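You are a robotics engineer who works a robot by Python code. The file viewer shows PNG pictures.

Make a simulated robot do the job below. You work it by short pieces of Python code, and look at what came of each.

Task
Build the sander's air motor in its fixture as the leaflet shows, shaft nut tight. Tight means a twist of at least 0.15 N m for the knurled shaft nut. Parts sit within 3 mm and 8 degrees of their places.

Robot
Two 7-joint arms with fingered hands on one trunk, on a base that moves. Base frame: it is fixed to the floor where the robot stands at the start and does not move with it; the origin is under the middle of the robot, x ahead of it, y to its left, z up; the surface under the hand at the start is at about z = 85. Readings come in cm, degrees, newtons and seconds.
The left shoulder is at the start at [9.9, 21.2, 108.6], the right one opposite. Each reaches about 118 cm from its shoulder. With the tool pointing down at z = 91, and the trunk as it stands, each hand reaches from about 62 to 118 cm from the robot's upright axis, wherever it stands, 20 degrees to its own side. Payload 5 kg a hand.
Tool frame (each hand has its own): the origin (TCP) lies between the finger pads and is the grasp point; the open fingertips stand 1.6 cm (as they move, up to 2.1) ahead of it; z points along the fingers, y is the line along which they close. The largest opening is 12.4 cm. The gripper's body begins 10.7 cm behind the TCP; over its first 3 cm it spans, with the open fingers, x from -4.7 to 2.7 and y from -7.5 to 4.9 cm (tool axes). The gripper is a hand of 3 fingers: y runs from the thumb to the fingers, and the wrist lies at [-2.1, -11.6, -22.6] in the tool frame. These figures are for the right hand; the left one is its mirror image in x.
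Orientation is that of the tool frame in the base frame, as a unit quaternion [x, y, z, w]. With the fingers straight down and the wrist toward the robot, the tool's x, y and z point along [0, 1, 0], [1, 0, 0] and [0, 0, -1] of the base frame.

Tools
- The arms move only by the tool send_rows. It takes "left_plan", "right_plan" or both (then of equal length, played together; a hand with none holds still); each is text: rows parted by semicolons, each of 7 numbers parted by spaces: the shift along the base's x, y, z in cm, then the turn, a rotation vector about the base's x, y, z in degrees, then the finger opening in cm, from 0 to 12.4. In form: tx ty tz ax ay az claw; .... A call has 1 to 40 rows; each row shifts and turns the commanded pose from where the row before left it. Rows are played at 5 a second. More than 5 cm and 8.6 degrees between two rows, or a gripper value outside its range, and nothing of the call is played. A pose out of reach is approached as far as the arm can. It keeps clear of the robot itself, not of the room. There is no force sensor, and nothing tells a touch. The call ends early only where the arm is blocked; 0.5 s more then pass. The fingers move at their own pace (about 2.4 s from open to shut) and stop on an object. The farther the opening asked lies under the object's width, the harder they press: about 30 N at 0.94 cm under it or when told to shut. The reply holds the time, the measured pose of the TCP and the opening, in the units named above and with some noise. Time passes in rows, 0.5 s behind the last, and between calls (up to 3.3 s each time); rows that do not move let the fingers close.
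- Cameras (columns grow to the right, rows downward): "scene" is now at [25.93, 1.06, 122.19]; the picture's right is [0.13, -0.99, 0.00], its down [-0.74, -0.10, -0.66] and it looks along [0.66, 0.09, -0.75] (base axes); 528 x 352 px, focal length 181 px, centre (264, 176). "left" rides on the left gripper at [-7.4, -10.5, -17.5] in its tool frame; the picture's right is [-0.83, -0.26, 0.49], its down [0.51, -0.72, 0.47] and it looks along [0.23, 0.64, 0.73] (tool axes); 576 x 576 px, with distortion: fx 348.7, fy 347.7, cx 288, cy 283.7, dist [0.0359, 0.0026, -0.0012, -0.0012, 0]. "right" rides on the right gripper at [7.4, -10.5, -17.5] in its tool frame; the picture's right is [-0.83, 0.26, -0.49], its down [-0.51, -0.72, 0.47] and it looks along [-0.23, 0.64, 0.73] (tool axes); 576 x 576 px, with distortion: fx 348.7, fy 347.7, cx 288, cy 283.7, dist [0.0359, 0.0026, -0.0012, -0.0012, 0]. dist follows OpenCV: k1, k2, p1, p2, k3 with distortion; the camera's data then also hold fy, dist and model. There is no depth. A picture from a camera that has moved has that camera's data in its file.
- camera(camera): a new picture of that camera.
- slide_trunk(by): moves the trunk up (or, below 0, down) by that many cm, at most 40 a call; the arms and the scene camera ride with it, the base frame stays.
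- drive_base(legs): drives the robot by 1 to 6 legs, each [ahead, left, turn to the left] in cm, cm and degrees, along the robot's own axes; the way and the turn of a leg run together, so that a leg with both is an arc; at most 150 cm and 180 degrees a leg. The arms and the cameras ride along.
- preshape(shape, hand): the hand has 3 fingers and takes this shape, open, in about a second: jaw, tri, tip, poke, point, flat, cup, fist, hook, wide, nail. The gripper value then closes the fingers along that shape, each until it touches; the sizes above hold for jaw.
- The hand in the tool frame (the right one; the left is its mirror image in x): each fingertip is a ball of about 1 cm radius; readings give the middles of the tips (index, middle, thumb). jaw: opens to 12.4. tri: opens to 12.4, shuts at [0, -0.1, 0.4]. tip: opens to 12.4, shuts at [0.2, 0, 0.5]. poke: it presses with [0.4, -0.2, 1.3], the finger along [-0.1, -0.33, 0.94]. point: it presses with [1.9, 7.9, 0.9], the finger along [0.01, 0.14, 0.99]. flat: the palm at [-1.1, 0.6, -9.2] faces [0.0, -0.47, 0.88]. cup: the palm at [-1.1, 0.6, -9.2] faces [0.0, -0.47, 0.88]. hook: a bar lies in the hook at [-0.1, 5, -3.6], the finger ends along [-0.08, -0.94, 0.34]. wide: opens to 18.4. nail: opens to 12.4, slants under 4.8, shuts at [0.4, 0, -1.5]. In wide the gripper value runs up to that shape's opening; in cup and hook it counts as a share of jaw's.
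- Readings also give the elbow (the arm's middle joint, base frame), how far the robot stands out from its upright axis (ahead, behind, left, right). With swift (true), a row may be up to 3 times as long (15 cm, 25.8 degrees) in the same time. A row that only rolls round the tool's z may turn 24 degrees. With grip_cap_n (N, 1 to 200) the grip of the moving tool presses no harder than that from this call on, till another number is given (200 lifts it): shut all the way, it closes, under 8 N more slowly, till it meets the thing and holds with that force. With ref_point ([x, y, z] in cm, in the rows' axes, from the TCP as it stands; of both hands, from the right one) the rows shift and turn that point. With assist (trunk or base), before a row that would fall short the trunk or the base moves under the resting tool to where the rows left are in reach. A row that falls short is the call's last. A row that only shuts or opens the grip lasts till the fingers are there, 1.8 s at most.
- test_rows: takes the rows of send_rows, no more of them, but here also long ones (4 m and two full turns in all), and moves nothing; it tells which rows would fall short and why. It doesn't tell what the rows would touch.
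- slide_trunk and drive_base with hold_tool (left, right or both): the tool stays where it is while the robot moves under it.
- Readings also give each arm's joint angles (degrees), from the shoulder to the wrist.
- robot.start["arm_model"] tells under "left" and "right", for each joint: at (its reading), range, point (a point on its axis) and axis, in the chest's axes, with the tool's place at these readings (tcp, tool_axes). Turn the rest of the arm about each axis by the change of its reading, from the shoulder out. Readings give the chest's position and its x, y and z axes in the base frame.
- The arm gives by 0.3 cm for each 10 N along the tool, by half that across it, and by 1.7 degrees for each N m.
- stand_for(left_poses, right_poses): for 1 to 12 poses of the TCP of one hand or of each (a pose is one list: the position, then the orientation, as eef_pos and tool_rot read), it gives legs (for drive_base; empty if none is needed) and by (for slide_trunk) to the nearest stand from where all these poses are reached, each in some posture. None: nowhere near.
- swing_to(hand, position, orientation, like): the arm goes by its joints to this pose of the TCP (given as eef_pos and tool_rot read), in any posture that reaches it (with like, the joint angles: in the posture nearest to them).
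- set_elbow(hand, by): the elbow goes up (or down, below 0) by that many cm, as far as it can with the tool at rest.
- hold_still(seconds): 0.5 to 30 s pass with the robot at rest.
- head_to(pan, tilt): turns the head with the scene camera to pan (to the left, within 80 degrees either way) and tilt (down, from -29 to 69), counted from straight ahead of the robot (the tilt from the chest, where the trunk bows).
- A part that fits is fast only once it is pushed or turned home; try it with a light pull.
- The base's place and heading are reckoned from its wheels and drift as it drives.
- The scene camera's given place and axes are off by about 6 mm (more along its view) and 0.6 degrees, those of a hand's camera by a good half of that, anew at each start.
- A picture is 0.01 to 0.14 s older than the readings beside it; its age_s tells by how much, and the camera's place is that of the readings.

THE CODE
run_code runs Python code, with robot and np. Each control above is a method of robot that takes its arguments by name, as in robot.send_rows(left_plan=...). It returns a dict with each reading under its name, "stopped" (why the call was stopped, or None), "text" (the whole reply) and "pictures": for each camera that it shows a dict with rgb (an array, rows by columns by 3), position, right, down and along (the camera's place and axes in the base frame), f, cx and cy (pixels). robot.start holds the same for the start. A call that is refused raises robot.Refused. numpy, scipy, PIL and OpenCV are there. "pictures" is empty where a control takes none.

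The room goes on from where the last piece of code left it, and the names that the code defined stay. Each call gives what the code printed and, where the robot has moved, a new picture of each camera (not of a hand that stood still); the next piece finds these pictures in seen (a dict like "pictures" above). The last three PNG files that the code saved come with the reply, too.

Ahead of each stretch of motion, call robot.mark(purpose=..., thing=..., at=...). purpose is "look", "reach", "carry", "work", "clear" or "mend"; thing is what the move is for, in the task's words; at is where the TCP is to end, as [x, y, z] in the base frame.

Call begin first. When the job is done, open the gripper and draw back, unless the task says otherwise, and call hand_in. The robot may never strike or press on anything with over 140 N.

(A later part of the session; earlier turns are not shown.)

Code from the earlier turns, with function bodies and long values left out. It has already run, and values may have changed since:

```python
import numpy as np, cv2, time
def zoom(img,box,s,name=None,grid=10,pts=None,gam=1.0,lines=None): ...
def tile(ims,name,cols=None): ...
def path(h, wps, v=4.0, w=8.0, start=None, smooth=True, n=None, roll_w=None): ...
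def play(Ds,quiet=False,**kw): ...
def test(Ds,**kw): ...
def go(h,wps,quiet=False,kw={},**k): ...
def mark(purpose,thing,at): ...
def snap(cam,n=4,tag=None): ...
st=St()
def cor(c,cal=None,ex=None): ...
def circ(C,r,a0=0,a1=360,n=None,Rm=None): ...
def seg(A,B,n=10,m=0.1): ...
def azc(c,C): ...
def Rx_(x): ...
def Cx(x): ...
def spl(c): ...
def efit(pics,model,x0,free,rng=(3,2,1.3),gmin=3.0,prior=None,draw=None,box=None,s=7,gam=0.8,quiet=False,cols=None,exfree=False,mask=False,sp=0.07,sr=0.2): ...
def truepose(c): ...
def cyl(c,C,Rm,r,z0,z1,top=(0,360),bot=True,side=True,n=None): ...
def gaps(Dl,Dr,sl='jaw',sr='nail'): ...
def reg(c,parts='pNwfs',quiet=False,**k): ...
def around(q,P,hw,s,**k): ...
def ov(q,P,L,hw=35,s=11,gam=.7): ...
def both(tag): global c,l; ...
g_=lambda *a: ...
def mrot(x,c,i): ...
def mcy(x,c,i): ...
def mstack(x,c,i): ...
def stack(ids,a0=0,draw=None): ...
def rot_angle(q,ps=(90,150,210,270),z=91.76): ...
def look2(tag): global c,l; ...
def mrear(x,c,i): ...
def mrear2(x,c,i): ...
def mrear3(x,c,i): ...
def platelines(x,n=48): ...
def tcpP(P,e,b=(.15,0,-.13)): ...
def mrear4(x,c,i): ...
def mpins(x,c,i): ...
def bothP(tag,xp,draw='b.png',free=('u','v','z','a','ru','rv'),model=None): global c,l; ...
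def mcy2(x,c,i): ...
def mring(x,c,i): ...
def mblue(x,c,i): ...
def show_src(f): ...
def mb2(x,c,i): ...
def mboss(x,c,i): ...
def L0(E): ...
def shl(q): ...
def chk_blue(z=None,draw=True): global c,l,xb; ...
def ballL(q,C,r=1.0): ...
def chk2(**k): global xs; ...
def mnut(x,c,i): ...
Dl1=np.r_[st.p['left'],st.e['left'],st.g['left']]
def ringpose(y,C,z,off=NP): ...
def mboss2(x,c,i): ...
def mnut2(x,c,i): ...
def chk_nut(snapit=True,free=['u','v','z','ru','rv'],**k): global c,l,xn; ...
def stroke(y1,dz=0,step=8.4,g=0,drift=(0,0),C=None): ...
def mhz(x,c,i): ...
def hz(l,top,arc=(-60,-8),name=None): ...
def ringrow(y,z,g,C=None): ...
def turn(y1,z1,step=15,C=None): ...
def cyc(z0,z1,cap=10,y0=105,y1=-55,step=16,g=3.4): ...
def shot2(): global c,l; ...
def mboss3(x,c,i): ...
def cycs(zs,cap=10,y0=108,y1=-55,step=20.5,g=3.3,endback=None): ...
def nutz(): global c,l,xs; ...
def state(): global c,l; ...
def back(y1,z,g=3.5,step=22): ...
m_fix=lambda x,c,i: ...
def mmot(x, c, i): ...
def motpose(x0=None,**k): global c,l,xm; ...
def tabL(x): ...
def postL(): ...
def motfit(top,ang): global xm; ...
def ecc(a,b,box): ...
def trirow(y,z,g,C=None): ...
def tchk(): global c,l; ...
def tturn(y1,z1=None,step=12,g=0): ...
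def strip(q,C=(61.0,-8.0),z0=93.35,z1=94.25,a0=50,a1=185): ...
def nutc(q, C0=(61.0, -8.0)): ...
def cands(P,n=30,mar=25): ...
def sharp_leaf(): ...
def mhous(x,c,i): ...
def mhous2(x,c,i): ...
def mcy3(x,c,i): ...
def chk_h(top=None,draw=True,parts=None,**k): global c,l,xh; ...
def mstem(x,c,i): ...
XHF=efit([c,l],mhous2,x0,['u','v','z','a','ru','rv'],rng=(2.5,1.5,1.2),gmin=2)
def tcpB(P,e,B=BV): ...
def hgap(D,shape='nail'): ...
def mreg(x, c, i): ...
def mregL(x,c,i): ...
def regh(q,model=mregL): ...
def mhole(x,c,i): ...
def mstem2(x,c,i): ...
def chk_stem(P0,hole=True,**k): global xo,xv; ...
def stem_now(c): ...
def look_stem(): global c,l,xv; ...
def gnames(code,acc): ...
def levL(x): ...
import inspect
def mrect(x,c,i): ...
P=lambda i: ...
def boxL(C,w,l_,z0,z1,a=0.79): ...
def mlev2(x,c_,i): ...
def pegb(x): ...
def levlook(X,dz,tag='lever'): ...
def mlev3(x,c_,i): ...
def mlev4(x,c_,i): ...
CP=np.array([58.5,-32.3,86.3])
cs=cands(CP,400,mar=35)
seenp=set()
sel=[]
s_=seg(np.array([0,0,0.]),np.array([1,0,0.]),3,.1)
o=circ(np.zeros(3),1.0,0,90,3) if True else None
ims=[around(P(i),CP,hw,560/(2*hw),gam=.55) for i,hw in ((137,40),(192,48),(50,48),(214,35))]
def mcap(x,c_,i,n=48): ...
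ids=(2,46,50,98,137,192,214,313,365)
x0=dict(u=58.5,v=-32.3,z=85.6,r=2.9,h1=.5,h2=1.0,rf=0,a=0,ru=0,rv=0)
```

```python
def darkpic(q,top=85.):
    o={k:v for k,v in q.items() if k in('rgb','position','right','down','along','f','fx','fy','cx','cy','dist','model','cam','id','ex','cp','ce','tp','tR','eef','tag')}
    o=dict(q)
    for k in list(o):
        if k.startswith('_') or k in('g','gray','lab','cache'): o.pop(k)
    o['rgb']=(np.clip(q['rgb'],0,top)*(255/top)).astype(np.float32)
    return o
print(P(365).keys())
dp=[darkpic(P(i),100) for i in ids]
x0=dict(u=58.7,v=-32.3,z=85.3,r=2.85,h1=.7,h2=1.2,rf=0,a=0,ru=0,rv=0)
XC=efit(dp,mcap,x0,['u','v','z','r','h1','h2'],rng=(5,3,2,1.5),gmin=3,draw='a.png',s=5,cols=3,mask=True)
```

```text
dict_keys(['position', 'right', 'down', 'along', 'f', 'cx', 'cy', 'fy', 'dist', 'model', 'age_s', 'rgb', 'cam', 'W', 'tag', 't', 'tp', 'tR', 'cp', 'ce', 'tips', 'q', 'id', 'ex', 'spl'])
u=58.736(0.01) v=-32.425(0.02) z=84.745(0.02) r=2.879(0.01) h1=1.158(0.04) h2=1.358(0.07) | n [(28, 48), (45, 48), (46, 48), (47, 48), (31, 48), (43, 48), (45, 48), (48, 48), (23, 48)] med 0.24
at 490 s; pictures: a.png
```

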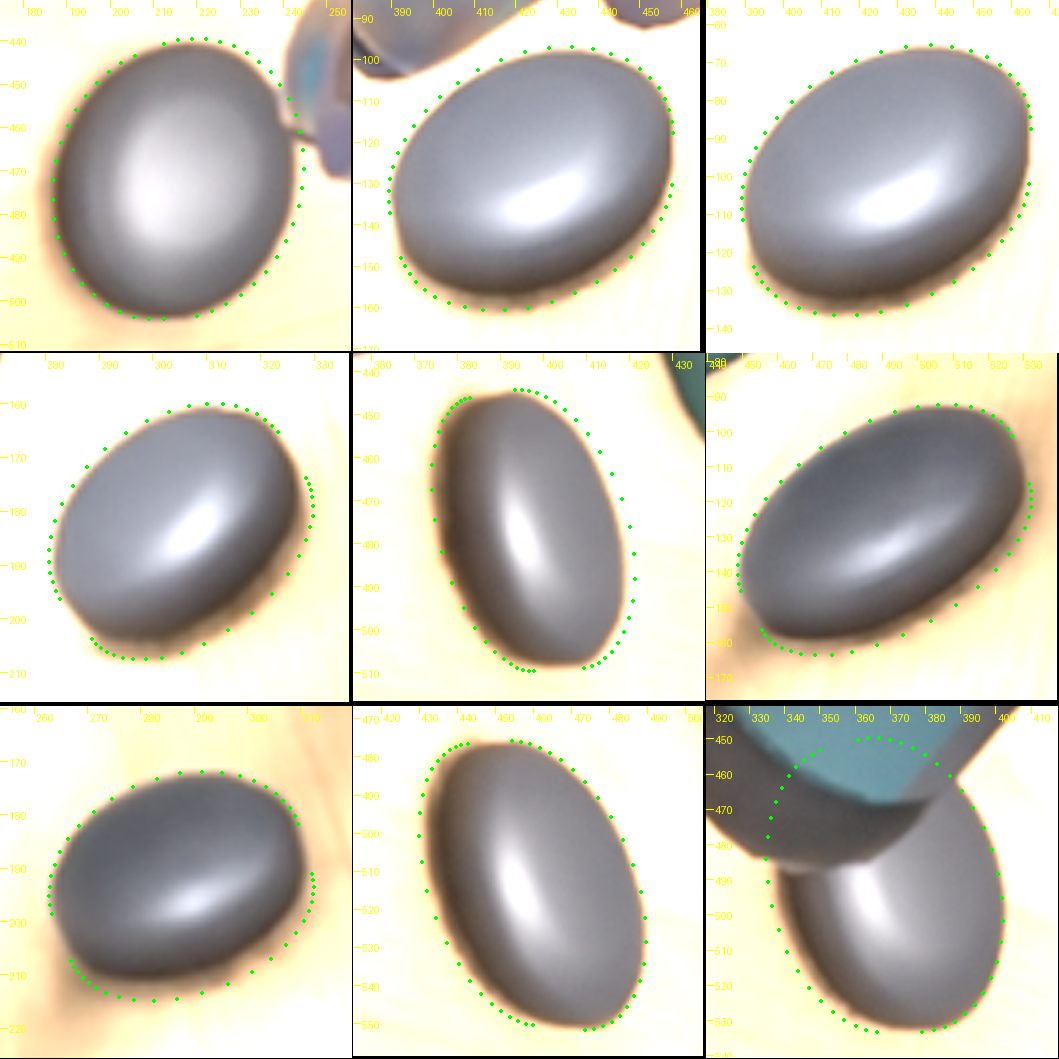

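```python
def darkpic(q,top=85.):
    o=dict(q);o.pop('spl',None)
    o['rgb']=(np.clip(q['rgb'],0,top)*(255/top)).astype(np.float32)
    return o
dp=[darkpic(P(i),90) for i in ids]
x0=dict(u=58.7,v=-32.3,z=85.3,r=2.8,h1=.7,h2=1.2,rf=0,a=0,ru=0,rv=0)
XC=efit(dp,mcap,x0,['u','v','z','r','h1','h2'],rng=(4,3,2,1.5),gmin=3,draw='a.png',s=5,cols=3,mask=True)
for q in dp:
    print(q['id'],end=' ');efit([q],mcap,XC,['u','v','r','h1'],rng=(3,2,1.5),gmin=3,mask=True)
```

```text
u=58.702(0.01) v=-32.326(0.02) z=85.297(0.02) r=2.837(0.01) h1=0.665(0.04) h2=1.303(0.06) | n [(28, 48), (48, 48), (48, 48), (48, 48), (22, 48), (48, 48), (48, 48), (42, 48), (30, 48)] med 0.24 
2 u=58.723(0.01) v=-32.206(0.03) r=2.818(0.02) h1=0.704(0.19) | n [(28, 48)] med 0.03 
46 u=58.681(0.01) v=-32.312(0.02) r=2.827(0.01) h1=0.673(0.04) | n [(48, 48)] med 0.13 
50 u=58.692(0.01) v=-32.305(0.03) r=2.831(0.01) h1=0.697(0.03) | n [(47, 48)] med 0.13 
98 u=58.712(0.01) v=-32.325(0.04) r=2.797(0.02) h1=0.643(0.04) | n [(48, 48)] med 0.08 
137 u=58.812(0.01) v=-32.722(0.04) r=2.870(0.02) h1=0.156(0.04) | n [(40, 48)] med 0.13 
192 u=58.698(0.01) v=-32.371(0.02) r=2.857(0.01) h1=0.651(0.03) | n [(48, 48)] med 0.16 
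214 u=58.741(0.01) v=-32.356(0.04) r=2.829(0.02) h1=0.656(0.04) | n [(48, 48)] med 0.1 
313 u=58.628(0.01) v=-31.970(0.03) r=2.790(0.02) h1=0.954(0.04) | n [(48, 48)] med 0.14 
365 u=58.685(0.04) v=-32.249(0.04) r=2.835(0.05) h1=0.897(0.09) | n [(30, 48)] med 0.17
at 490 s; pictures: a.png
```

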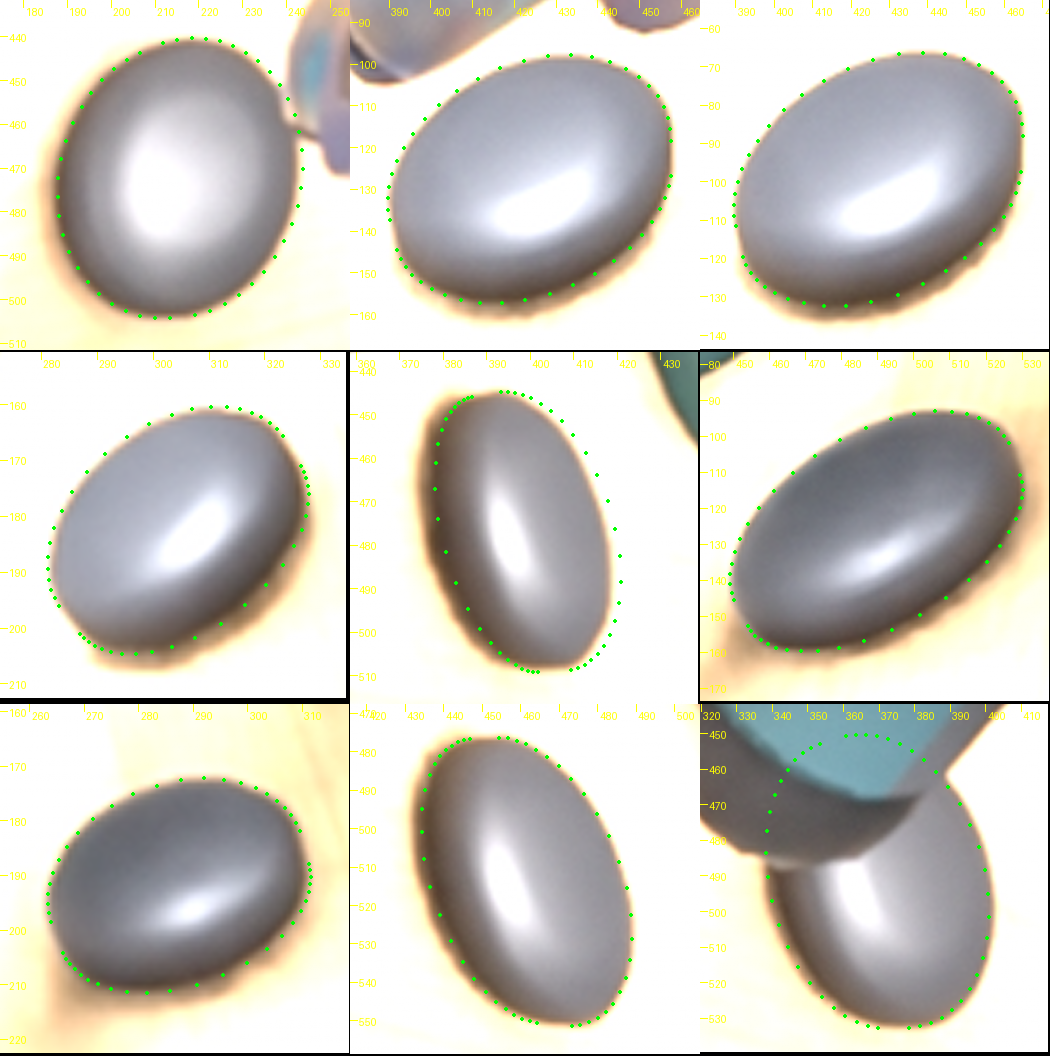

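```python
last=None
for q in st.pics:
    if q['cam']=='scene' or q.get('tips') is None: continue
    t=np.array(q['tips']);w=t[0,1]-t[2,1]
    if w>6 and w<10.5:
        key=(q['cam'],round(w,1))
        if key==last: continue
        last=key
        print(q['id'],q['cam'],q.get('tag'),np.round(t,2).tolist(),'cp',np.round(q['cp'],2),np.round(q['ce'],1))
```

```text
2 right s1 [[1.17, 4.68, 0.48], [-1.26, 4.86, 0.49], [-0.03, -4.77, 0.44]] cp [ 63.5 -29.7 107.5] [-30.   0.   0.]
4 right s2 [[1.2, 2.95, 0.45], [-1.2, 3.06, 0.52], [0.03, -3.06, 0.29]] cp [ 66.6 -30.2  99. ] [-60.   0.   0.]
5 left s2 [[-0.84, 4.7, 0.48], [1.55, 4.7, 0.49], [0.0, -4.77, 0.49]] cp [67.9   3.07 98.43] [-57.1 -30.9   4.9]
21 right red2 [[1.2, 3.23, 0.51], [-1.31, 3.08, 0.5], [0.05, -3.3, 0.39]] cp [ 50.91 -43.52  88.6 ] [70.  0.  0.]
33 left red over [[-0.84, 4.7, 0.48], [1.55, 4.7, 0.49], [0.0, -4.77, 0.49]] cp [67.9   3.07 98.43] [-57.1 -30.9   4.9]
39 left brass hover [[-0.79, 4.91, 0.59], [1.5, 4.98, 0.59], [-0.03, -5.04, 0.4]] cp [ 74.81 -10.87  91.7 ] [-114.    0.    0.]
52 left obs pins [[-0.88, 3.75, 0.46], [1.57, 3.8, 0.53], [0.04, -3.86, 0.32]] cp [67.14 -0.15 96.15] [-58.1 -34.3   5.9]
100 left rotor free [[-0.83, 3.32, 0.57], [1.54, 3.38, 0.51], [-0.02, -3.47, 0.3]] cp [60.18 -8.08 95.84] [-81.   -0.9   1.1]
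101 right cyl hover [[1.2, 4.68, 0.53], [-1.2, 4.71, 0.53], [0.04, -4.78, 0.39]] cp [ 55.61 -56.57  91.5 ] [-35.   0.   0.]
103 right cyl lifted [[1.35, 3.35, 0.54], [-1.15, 3.34, 0.5], [0.03, -3.62, 0.43]] cp [ 55.77 -56.76  91.5 ] [-35.   0.   0.]
112 right cyl down [[1.15, 3.42, 0.51], [-1.12, 3.37, 0.53], [-0.14, -3.68, 0.35]] cp [60.95 -7.84 91.38] [34.8 -0.1  0.2]
194 left rear hover [[-0.39, 3.1, -1.48], [1.27, -0.45, -5.71], [-0.24, -3.22, -1.66]] cp [65.91 13.34 87.72] [98.  0.  0.]
323 right housing gripped [[1.22, 3.86, 0.52], [-1.2, 4.09, 0.44], [-0.03, -4.46, 0.44]] cp [ 65.22 -44.81  90.2 ] [0. 0. 0.]
324 right housing lifted [[1.33, 3.75, 0.56], [-1.26, 3.98, 0.48], [-0.05, -4.2, 0.38]] cp [ 65.22 -44.81  93.2 ] [0. 0. 0.]
325 right housing over [[1.33, 3.75, 0.56], [-1.34, 3.93, 0.51], [-0.01, -4.07, 0.25]] cp [61.   -7.95 98.55] [0. 0. 0.]
331 right housing [[1.22, 3.81, 0.51], [-1.03, 3.98, 0.54], [0.0, -4.13, 0.42]] cp [61.14 -7.79 96.85] [-0.7 -0.1 -3.5]
333 right housing [[1.18, 3.48, 0.5], [-1.15, 3.61, 0.4], [0.07, -3.92, 0.47]] cp [61.14 -7.84 95.05] [-1.  -0.1 -3.5]
at 490 s; pictures: none, as the robot has not moved
```

```python
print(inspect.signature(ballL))
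for i in range(39,52):
    try:
        q=P(i);print(q['id'],q['cam'],q.get('tag'),np.round(q['tips'],2).tolist(),'cp',np.round(q['cp'],2),np.round(q['ce'],1))
    except Exception as ex: pass
ims=[]
for ir,il in ((104,105),(325,326),(333,334),(339,340)):
    qr,ql=P(ir),P(il);tp,tR=truepose(qr);T=[tp+tR@np.array(t) for t in qr['tips']]
    print(ir,np.round(qr['tips'],2).tolist(),np.round(T,2).tolist(),azc(cor(ql),tp))
    cc=cor(ql);Ls=[]
    for t in T:
        d=t-cc['position'];d/=np.linalg.norm(d);e1=np.cross(d,[0,0,1]);e1/=np.linalg.norm(e1);e2=np.cross(d,e1)
        Ls.append(np.array([t+np.cos(a)*e1+np.sin(a)*e2 for a in np.linspace(0,2*np.pi,30)]))
    ims.append(ov(ql,tp,Ls,hw=100,s=3,gam=.6))
tile(ims,'a.png',2)
```

```text
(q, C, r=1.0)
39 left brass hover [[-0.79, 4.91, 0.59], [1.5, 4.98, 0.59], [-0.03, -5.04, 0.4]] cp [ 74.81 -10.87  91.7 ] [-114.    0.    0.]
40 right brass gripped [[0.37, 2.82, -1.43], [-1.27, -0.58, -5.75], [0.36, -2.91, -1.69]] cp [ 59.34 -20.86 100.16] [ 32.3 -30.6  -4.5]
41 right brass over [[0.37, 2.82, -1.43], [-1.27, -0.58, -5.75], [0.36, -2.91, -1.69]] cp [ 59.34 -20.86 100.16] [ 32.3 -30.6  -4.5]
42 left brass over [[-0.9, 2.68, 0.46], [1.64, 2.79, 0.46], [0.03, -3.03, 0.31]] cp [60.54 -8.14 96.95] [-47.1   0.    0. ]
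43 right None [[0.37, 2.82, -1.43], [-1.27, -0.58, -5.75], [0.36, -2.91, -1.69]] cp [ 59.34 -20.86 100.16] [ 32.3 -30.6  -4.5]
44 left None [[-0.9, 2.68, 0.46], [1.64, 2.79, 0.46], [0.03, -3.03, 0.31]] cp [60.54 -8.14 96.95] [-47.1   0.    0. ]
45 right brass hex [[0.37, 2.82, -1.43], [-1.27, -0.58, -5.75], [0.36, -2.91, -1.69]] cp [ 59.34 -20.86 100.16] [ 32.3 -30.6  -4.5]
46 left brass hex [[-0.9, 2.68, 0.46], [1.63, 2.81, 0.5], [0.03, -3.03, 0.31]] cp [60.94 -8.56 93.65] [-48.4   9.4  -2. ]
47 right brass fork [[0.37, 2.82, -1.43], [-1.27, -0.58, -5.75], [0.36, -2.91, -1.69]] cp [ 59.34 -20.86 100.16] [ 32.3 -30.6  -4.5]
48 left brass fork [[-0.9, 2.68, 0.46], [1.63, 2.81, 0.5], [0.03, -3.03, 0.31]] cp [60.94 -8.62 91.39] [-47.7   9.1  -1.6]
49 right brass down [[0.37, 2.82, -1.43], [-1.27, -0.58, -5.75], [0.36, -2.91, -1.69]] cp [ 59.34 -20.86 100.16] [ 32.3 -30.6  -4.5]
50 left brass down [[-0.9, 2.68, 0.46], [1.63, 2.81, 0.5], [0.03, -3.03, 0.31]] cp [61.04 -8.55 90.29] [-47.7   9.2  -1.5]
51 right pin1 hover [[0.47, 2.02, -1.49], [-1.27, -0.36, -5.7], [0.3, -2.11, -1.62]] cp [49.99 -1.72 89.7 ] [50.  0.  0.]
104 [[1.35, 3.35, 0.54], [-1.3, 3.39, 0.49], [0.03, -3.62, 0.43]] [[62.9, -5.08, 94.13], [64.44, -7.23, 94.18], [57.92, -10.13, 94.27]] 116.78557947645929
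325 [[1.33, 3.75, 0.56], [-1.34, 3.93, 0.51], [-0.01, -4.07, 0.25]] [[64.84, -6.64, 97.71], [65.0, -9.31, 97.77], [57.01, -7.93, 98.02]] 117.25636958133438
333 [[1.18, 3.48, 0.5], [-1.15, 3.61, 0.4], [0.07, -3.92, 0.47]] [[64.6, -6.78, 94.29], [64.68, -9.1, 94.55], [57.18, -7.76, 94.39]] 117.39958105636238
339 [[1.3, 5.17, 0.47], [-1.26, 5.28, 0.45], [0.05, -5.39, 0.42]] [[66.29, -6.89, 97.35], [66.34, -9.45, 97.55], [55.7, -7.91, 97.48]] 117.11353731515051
at 490 s; pictures: a.png
```

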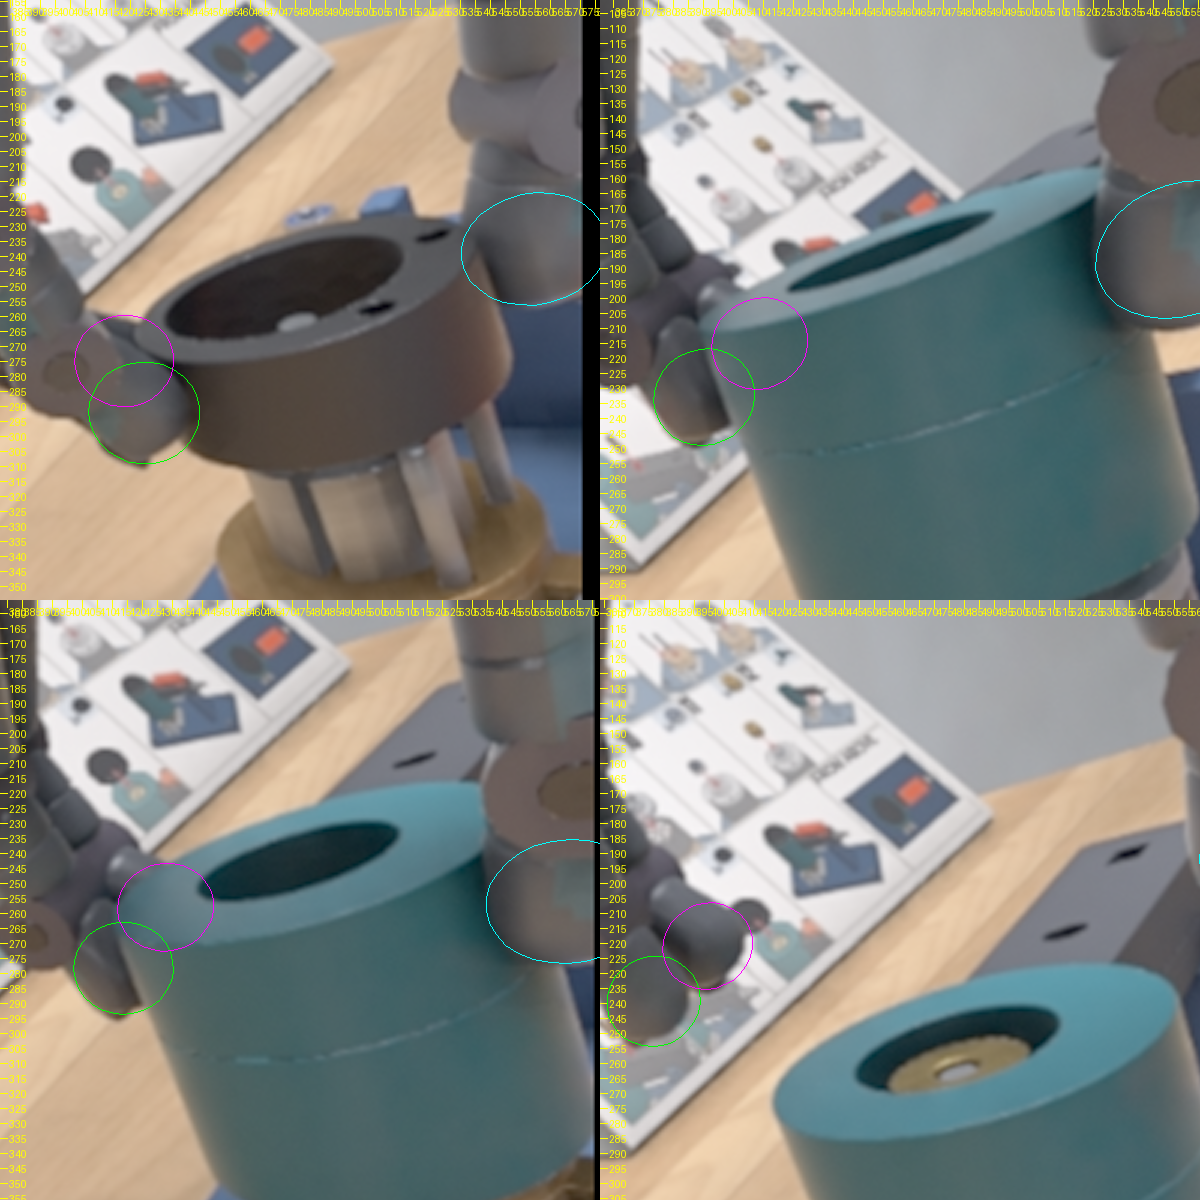

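```python
p0=st.p['right'].copy();e0=st.e['right'].copy()
mark('clear','lever',p0+np.array([0,0,2.5]))
D=np.array([np.r_[p0,e0,0],np.r_[p0+[0,0,-.15],e0,3.8],np.r_[p0+[0,0,-.15],e0,3.8],np.r_[p0+[0,0,-.15],e0,3.8],np.r_[p0+[0,0,.1],e0,3.8],np.r_[p0+[0,0,1.0],e0,3.8]])
pC=np.array([58.75,-32.35,92.0])
D2=path('right',[(p0+np.array([0,-.8,2.6]),e0,3.8),(np.array([60.2,-26.5,96.6]),np.zeros(3),3.8),(pC,np.zeros(3),3.8)],start=(D[-1,:3],D[-1,3:6],3.8),v=2.6) if False else None
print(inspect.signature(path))
play({'right':D})
print(st.p,st.g)
D2=path('right',[(p0+np.array([0,-.8,2.6]),e0,None),(np.array([60.2,-26.5,96.6]),np.zeros(3),None),(pC,np.zeros(3),None)],v=2.6)
print(np.round(D2,2))
w=st.rd
l=snap('left',4,'lever free');regh(l)
zoom(l,(470,140,576,246),9,grid=5,gam=.55).save('a.png')
```

```text
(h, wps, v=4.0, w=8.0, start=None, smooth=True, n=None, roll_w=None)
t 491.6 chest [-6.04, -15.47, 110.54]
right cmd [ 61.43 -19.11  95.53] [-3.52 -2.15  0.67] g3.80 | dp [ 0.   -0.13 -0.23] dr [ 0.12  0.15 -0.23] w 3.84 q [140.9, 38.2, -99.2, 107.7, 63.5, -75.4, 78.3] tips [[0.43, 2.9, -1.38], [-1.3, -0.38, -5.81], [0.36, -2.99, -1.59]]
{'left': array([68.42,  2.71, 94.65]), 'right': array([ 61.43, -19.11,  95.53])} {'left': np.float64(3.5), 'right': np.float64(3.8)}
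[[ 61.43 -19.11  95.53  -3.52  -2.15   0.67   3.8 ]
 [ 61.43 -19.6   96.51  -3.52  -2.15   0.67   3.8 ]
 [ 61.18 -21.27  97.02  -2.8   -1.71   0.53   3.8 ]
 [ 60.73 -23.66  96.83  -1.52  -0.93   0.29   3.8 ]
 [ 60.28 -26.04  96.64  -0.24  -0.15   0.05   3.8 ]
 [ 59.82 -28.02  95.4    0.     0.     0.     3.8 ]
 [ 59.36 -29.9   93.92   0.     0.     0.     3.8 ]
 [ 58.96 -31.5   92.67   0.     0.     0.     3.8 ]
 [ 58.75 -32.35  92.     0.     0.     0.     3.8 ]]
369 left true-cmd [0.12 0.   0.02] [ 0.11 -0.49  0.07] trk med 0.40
at 492 s; pictures: scene, right, a.png
```

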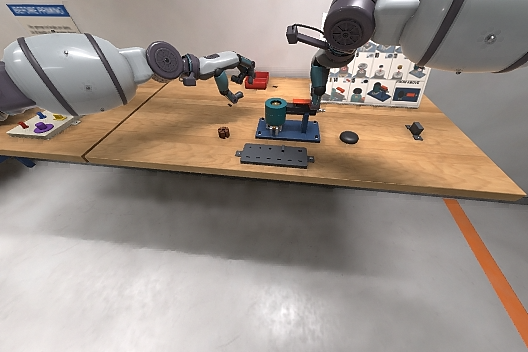

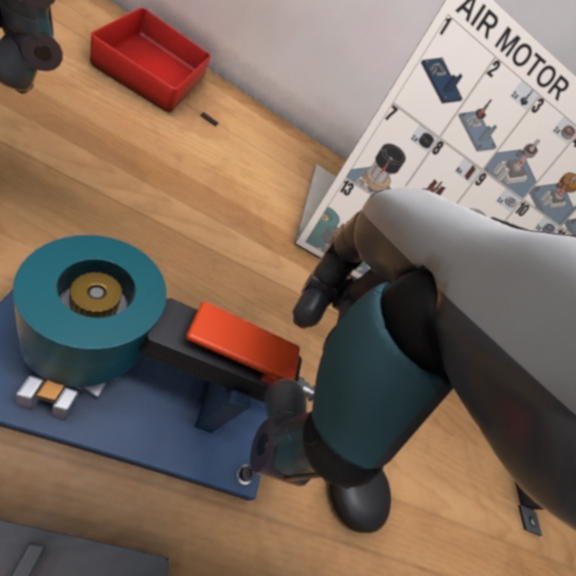

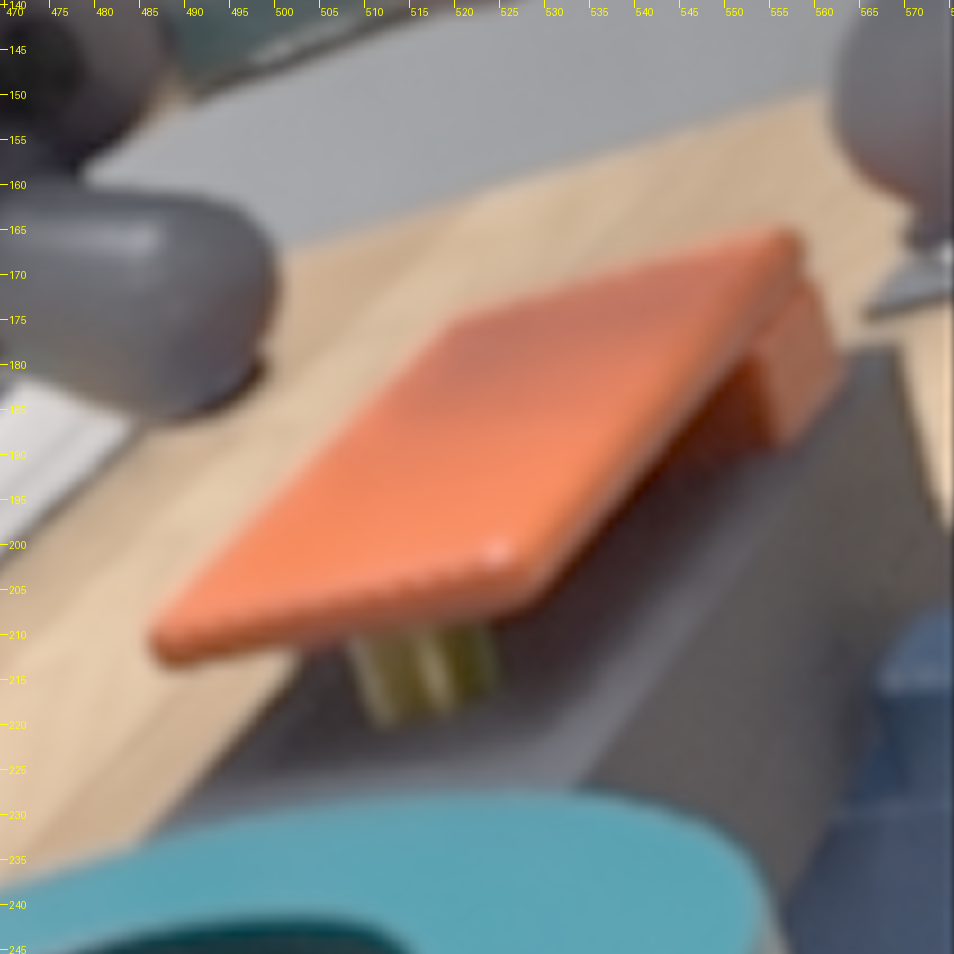

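```python
mark('reach','cap',pC)
print(test({'right':D2}))
play({'right':D2})
r=robot.preshape(shape='tri',hand='right');st.rd=r;st.g['right']=12.4
print(r['stopped'])
c=snap('right',4,'cap hover');regh(c)
dq=darkpic(c,90)
XC1=efit([dq],mcap,XC,['u','v','r'],rng=(4,3,2,1.5),gmin=3,draw='a.png',s=7,mask=True)
```

```text
every row is in reach
right fingertips at the last pose, as now bent (base frame): [[68.8, -9.0, 93.2], [66.3, -11.7, 97.7], [63.3, -11.1, 93.5]]
t 493.7 chest [-5.91, -15.41, 110.54]
right cmd [ 58.75 -32.35  92.  ] [0. 0. 0.] g3.80 | dp [-0.18 -0.15 -0.21] dr [ 0.19  0.13 -0.21] w 3.8 q [138.8, 54.1, -99.8, 113.5, 64.2, -69.9, 65.5] tips [[0.43, 2.9, -1.38], [-1.25, -0.35, -5.73], [0.36, -2.99, -1.59]]
None
370 right true-cmd [-0.21 -0.09 -0.25] [-0.19  0.13 -0.03]
u=58.707(0.01) v=-32.197(0.02) r=2.844(0.01) | n [(25, 48)] med 0.08
at 495 s; pictures: scene, right, a.png
```

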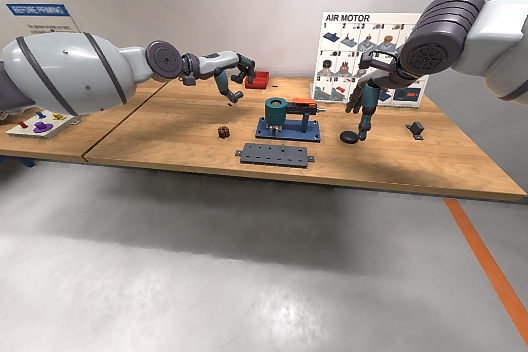

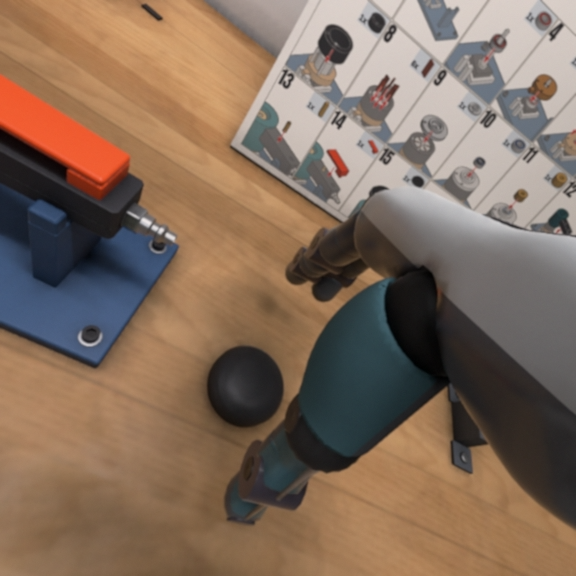

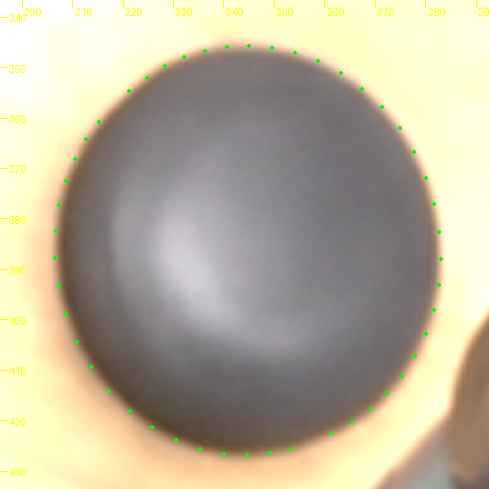

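```python
pG=np.array([58.86,-32.15,87.0])
mark('reach','cap',pG)
go('right',[(pG+np.array([0,0,1.8]),np.zeros(3),8.2),(pG,np.zeros(3),7.2)],n=7)
c=snap('right',4,'cap at')
try: reg(c,'pNwf')
except Exception as ex: print(ex)
tp,tR=truepose(c);print(tp)
XC2=efit([darkpic(c,90)],mcap,XC1,['u','v'],rng=(4,3,2,1.5),gmin=3,draw='a.png',s=7,mask=True)
print('cap in tool',tR.T@(Cx(XC2)-tp))
```

```text
t 497.1 chest [-5.93, -15.4, 110.2]
right cmd [ 58.86 -32.15  87.  ] [0. 0. 0.] g7.20 | dp [-0.2   0.09 -0.27] dr [-0.04  0.25 -0.21] w 7.46 q [135.8, 53.5, -102.0, 113.7, 59.8, -67.3, 68.3] tips [[1.15, 4.53, 0.49], [-1.16, 4.49, 0.56], [0.05, -5.0, 0.38]]
reg 371 right score 43 true-cmd [-0.3  -0.   -0.13] [-0.29  0.04 -0.03]
[ 58.56 -32.15  86.87]
u=58.704(0.02) v=-32.322(0.01) | n [(13, 48)] med 0.04 
cap in tool [-0.17  0.14  1.57]
at 497 s; pictures: scene, right, a.png
```

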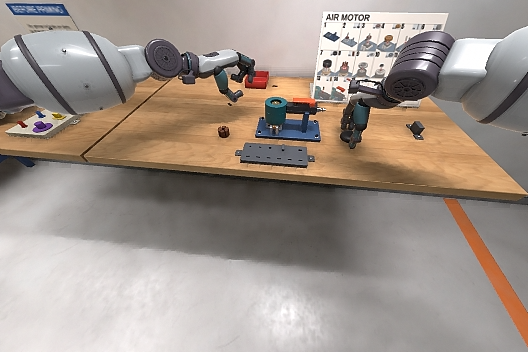

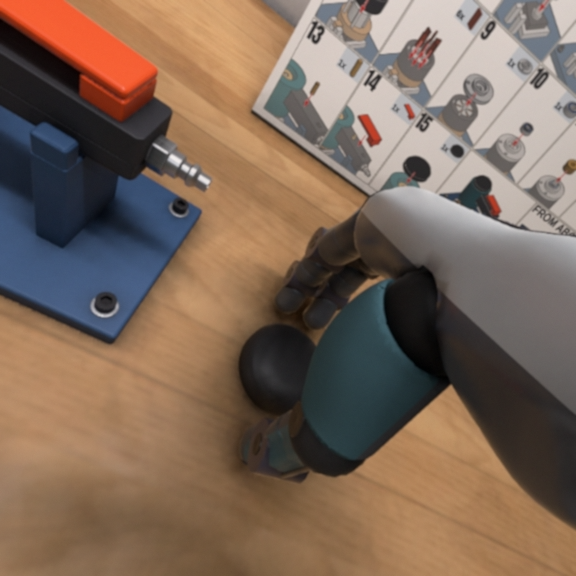

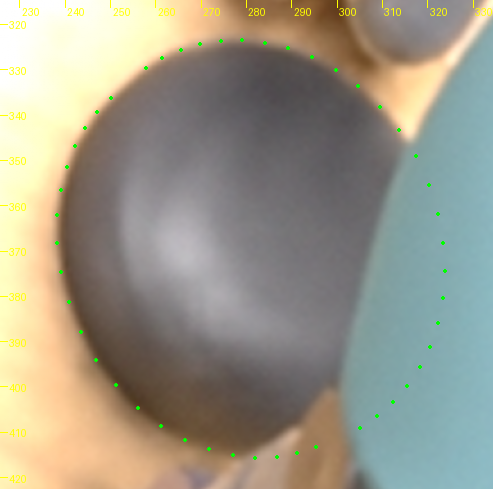

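```python
D=np.array([np.r_[st.p['right'],st.e['right'],g] for g in (7.2,6.0,4.5,0,0,0)])
r=play({'right':D},grip_cap_n=8)
c=snap('right',4,'cap shut')
reg(c,'pNwf')
tp,tR=truepose(c);print(tp)
XC3=efit([darkpic(c,90)],mcap,XC2,['u','v'],rng=(4,3,2,1.5),gmin=3,draw='a.png',s=7,mask=True)
print('cap in tool',tR.T@(Cx(XC3)-tp))
```

```text
t 499.5 chest [-5.93, -15.44, 110.11]
right cmd [ 58.86 -32.15  87.  ] [0. 0. 0.] g0.00 | dp [-0.07  0.08 -0.19] dr [ 0.03  0.16 -0.21] w 4.89 q [135.9, 53.6, -101.9, 113.7, 59.8, -67.4, 68.2] tips [[1.19, 3.31, 0.45], [-1.22, 3.4, 0.45], [-0.06, -3.65, 0.42]]
reg 372 right score 42 true-cmd [-0.28 -0.03 -0.11] [-0.4   0.24  0.15]
[ 58.58 -32.18  86.89]
u=58.625(0.02) v=-32.326(0.01) | n [(13, 48)] med 0.04 
cap in tool [-0.15  0.05  1.59]
at 500 s; pictures: scene, right, a.png
```

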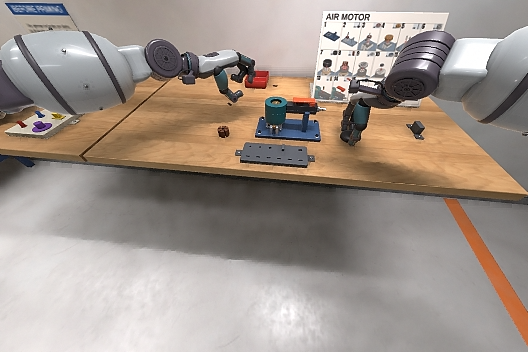

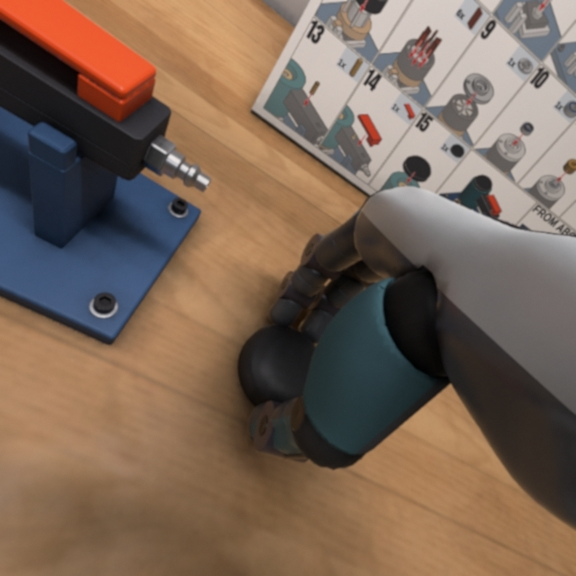

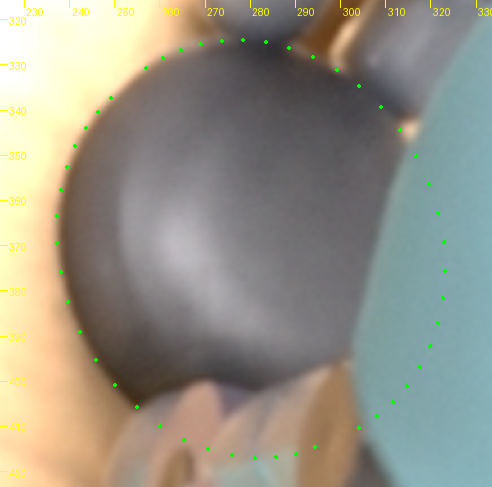

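```python
cCs=c
mark('carry','cap',st.p['right']+np.array([0,0,2.5]))
go('right',[(st.p['right']+np.array([0,0,2.5]),st.e['right'],None)],n=4)
c=snap('right',4,'cap lifted')
reg(c,'pNwf')
tp,tR=truepose(c);x=dict(XC3);x['z']+=tp[2]-truepose(cCs)[0][2]
XC4=efit([darkpic(c,90)],mcap,x,['u','v'],rng=(4,3,2,1.5),gmin=3,mask=True)
print('cap in tool',tR.T@(Cx(XC4)-tp))
tile([zoom(q,(225,300,335,430),5,grid=10,gam=.55) for q in (cCs,c)],'a.png',2)
```

```text
t 500.7 chest [-5.92, -15.44, 110.11]
right cmd [ 58.86 -32.15  89.5 ] [0. 0. 0.] g0.00 | dp [-0.25  0.07 -0.22] dr [ 0.03  0.16 -0.21] w 4.88 q [137.2, 53.8, -100.4, 113.7, 62.0, -69.0, 66.9] tips [[1.19, 3.31, 0.45], [-1.22, 3.4, 0.45], [-0.06, -3.65, 0.42]]
reg 373 right score 31 true-cmd [-0.33 -0.08 -0.19] [-0.34  0.06 -0.  ]
u=58.554(0.02) v=-32.379(0.01) | n [(13, 48)] med 0.09 
cap in tool [-0.15  0.03  1.59]
at 501 s; pictures: scene, right, a.png
```

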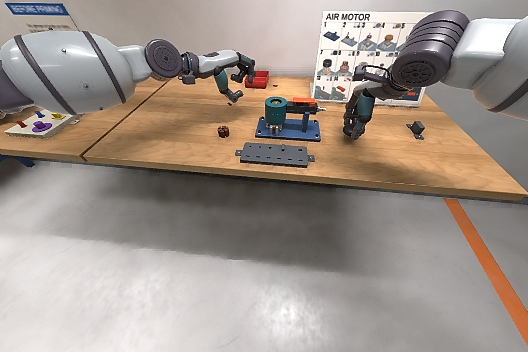

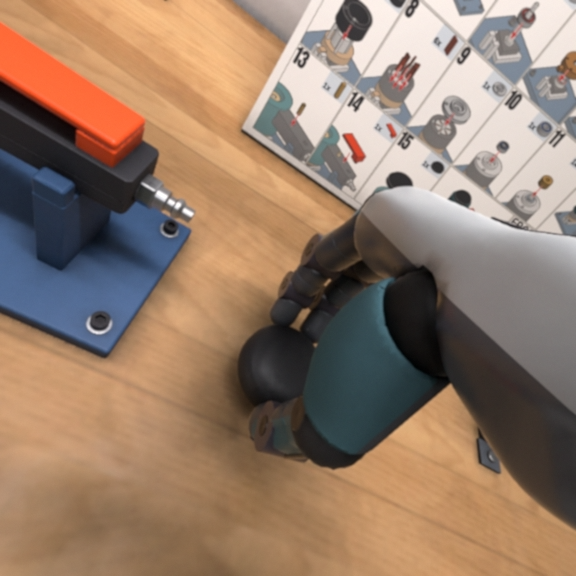

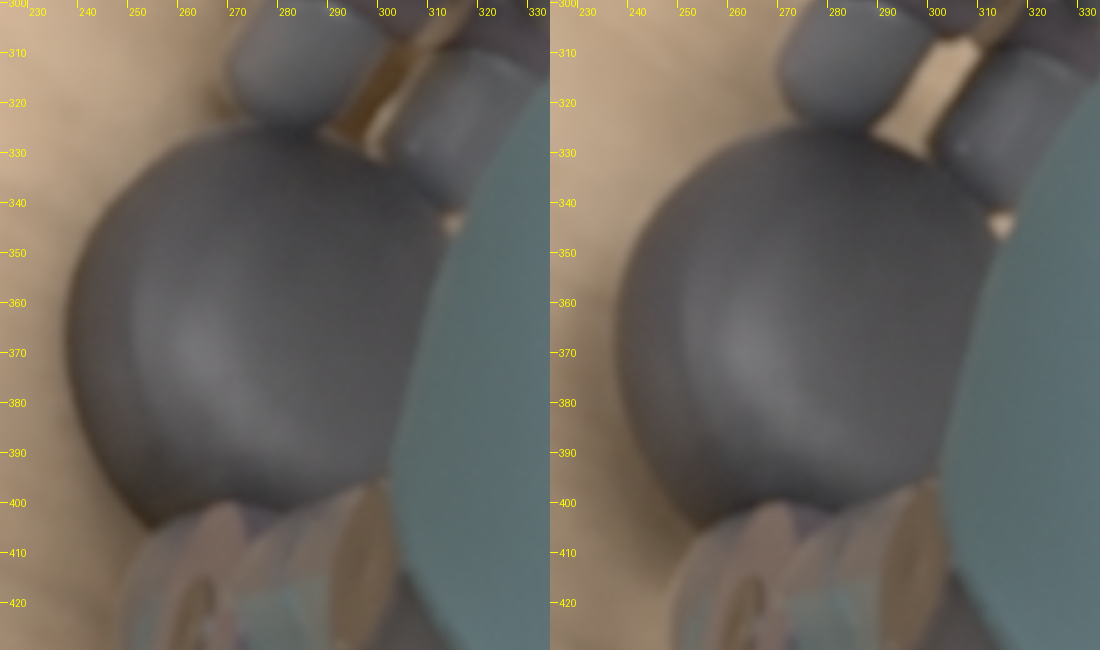

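```python
CAPT=np.array([-0.15,0.04,1.55])
pHv=np.array([XHF['u']-0.04+0.05,XHF['v']+0.15,97.95])
D=path('right',[(np.array([59.1,-30.8,96.2]),np.zeros(3),None),(np.array([59.9,-25.0,100.0]),np.zeros(3),None),(np.array([60.9,-12.0,100.0]),np.zeros(3),None),(pHv,np.zeros(3),None)],v=2.8)
print(np.round(D[:,:3],2).tolist());print(test({'right':D}))
print(gaps(np.repeat(Dl1.reshape(1,-1),len(D),0),D,'nail','tri') if True else '')
mark('carry','cap',pHv)
play({'right':D})
c=snap('right',4,'cap over');l=snap('left',6,'cap over')
regh(c);regh(l)
tp,tR=truepose(c);Cc=tp+tR@CAPT;print('cap',Cc)
HC=np.array([XHF['u'],XHF['v'],XHF['z']])
ov(l,HC+np.array([0,0,1.2]),[],hw=85,s=6,gam=.55).save('a.png')
ov(c,HC+np.array([0,0,1]),[],hw=75,s=7,gam=.6).save('b.png')
```

```text
[[58.86, -32.15, 89.5], [58.9, -31.91, 90.7], [58.98, -31.45, 92.96], [59.08, -30.92, 95.61], [59.34, -29.04, 97.35], [59.65, -26.79, 98.83], [59.94, -24.44, 100.0], [60.15, -21.74, 100.0], [60.36, -19.03, 100.0], [60.57, -16.32, 100.0], [60.78, -13.62, 100.0], [60.92, -11.02, 99.52], [60.98, -8.96, 98.49], [61.0, -7.87, 97.95]]
every row is in reach
right fingertips at the last pose, as now bent (base frame): [[62.7, 15.7, 97.3], [63.6, 13.5, 97.3], [56.5, 12.2, 97.4]]
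[29.7, 29.7, 29.4, 29.1, 27.3, 25.2, 23.1, 20.4, 17.9, 15.3, 12.8, 10.3, 8.3, 7.3]
t 503.7 chest [-5.92, -15.44, 110.07]
right cmd [61.   -7.87 97.95] [0. 0. 0.] g0.00 | dp [-0.12 -0.03  0.03] dr [ 0.03  0.16 -0.21] w 4.84 q [142.0, 25.9, -96.1, 101.0, 68.3, -79.3, 78.3] tips [[1.19, 3.31, 0.45], [-1.22, 3.4, 0.45], [0.09, -3.71, 0.39]]
374 right true-cmd [-0.19 -0.08 -0.02] [-0.2   0.05 -0.22]
375 left true-cmd [ 0.18 -0.07  0.07] [-0.41 -0.2   0.49] trk med 2.71
cap [60.86 -8.1  96.38]
at 504 s; pictures: scene, right, a.png, b.png
```

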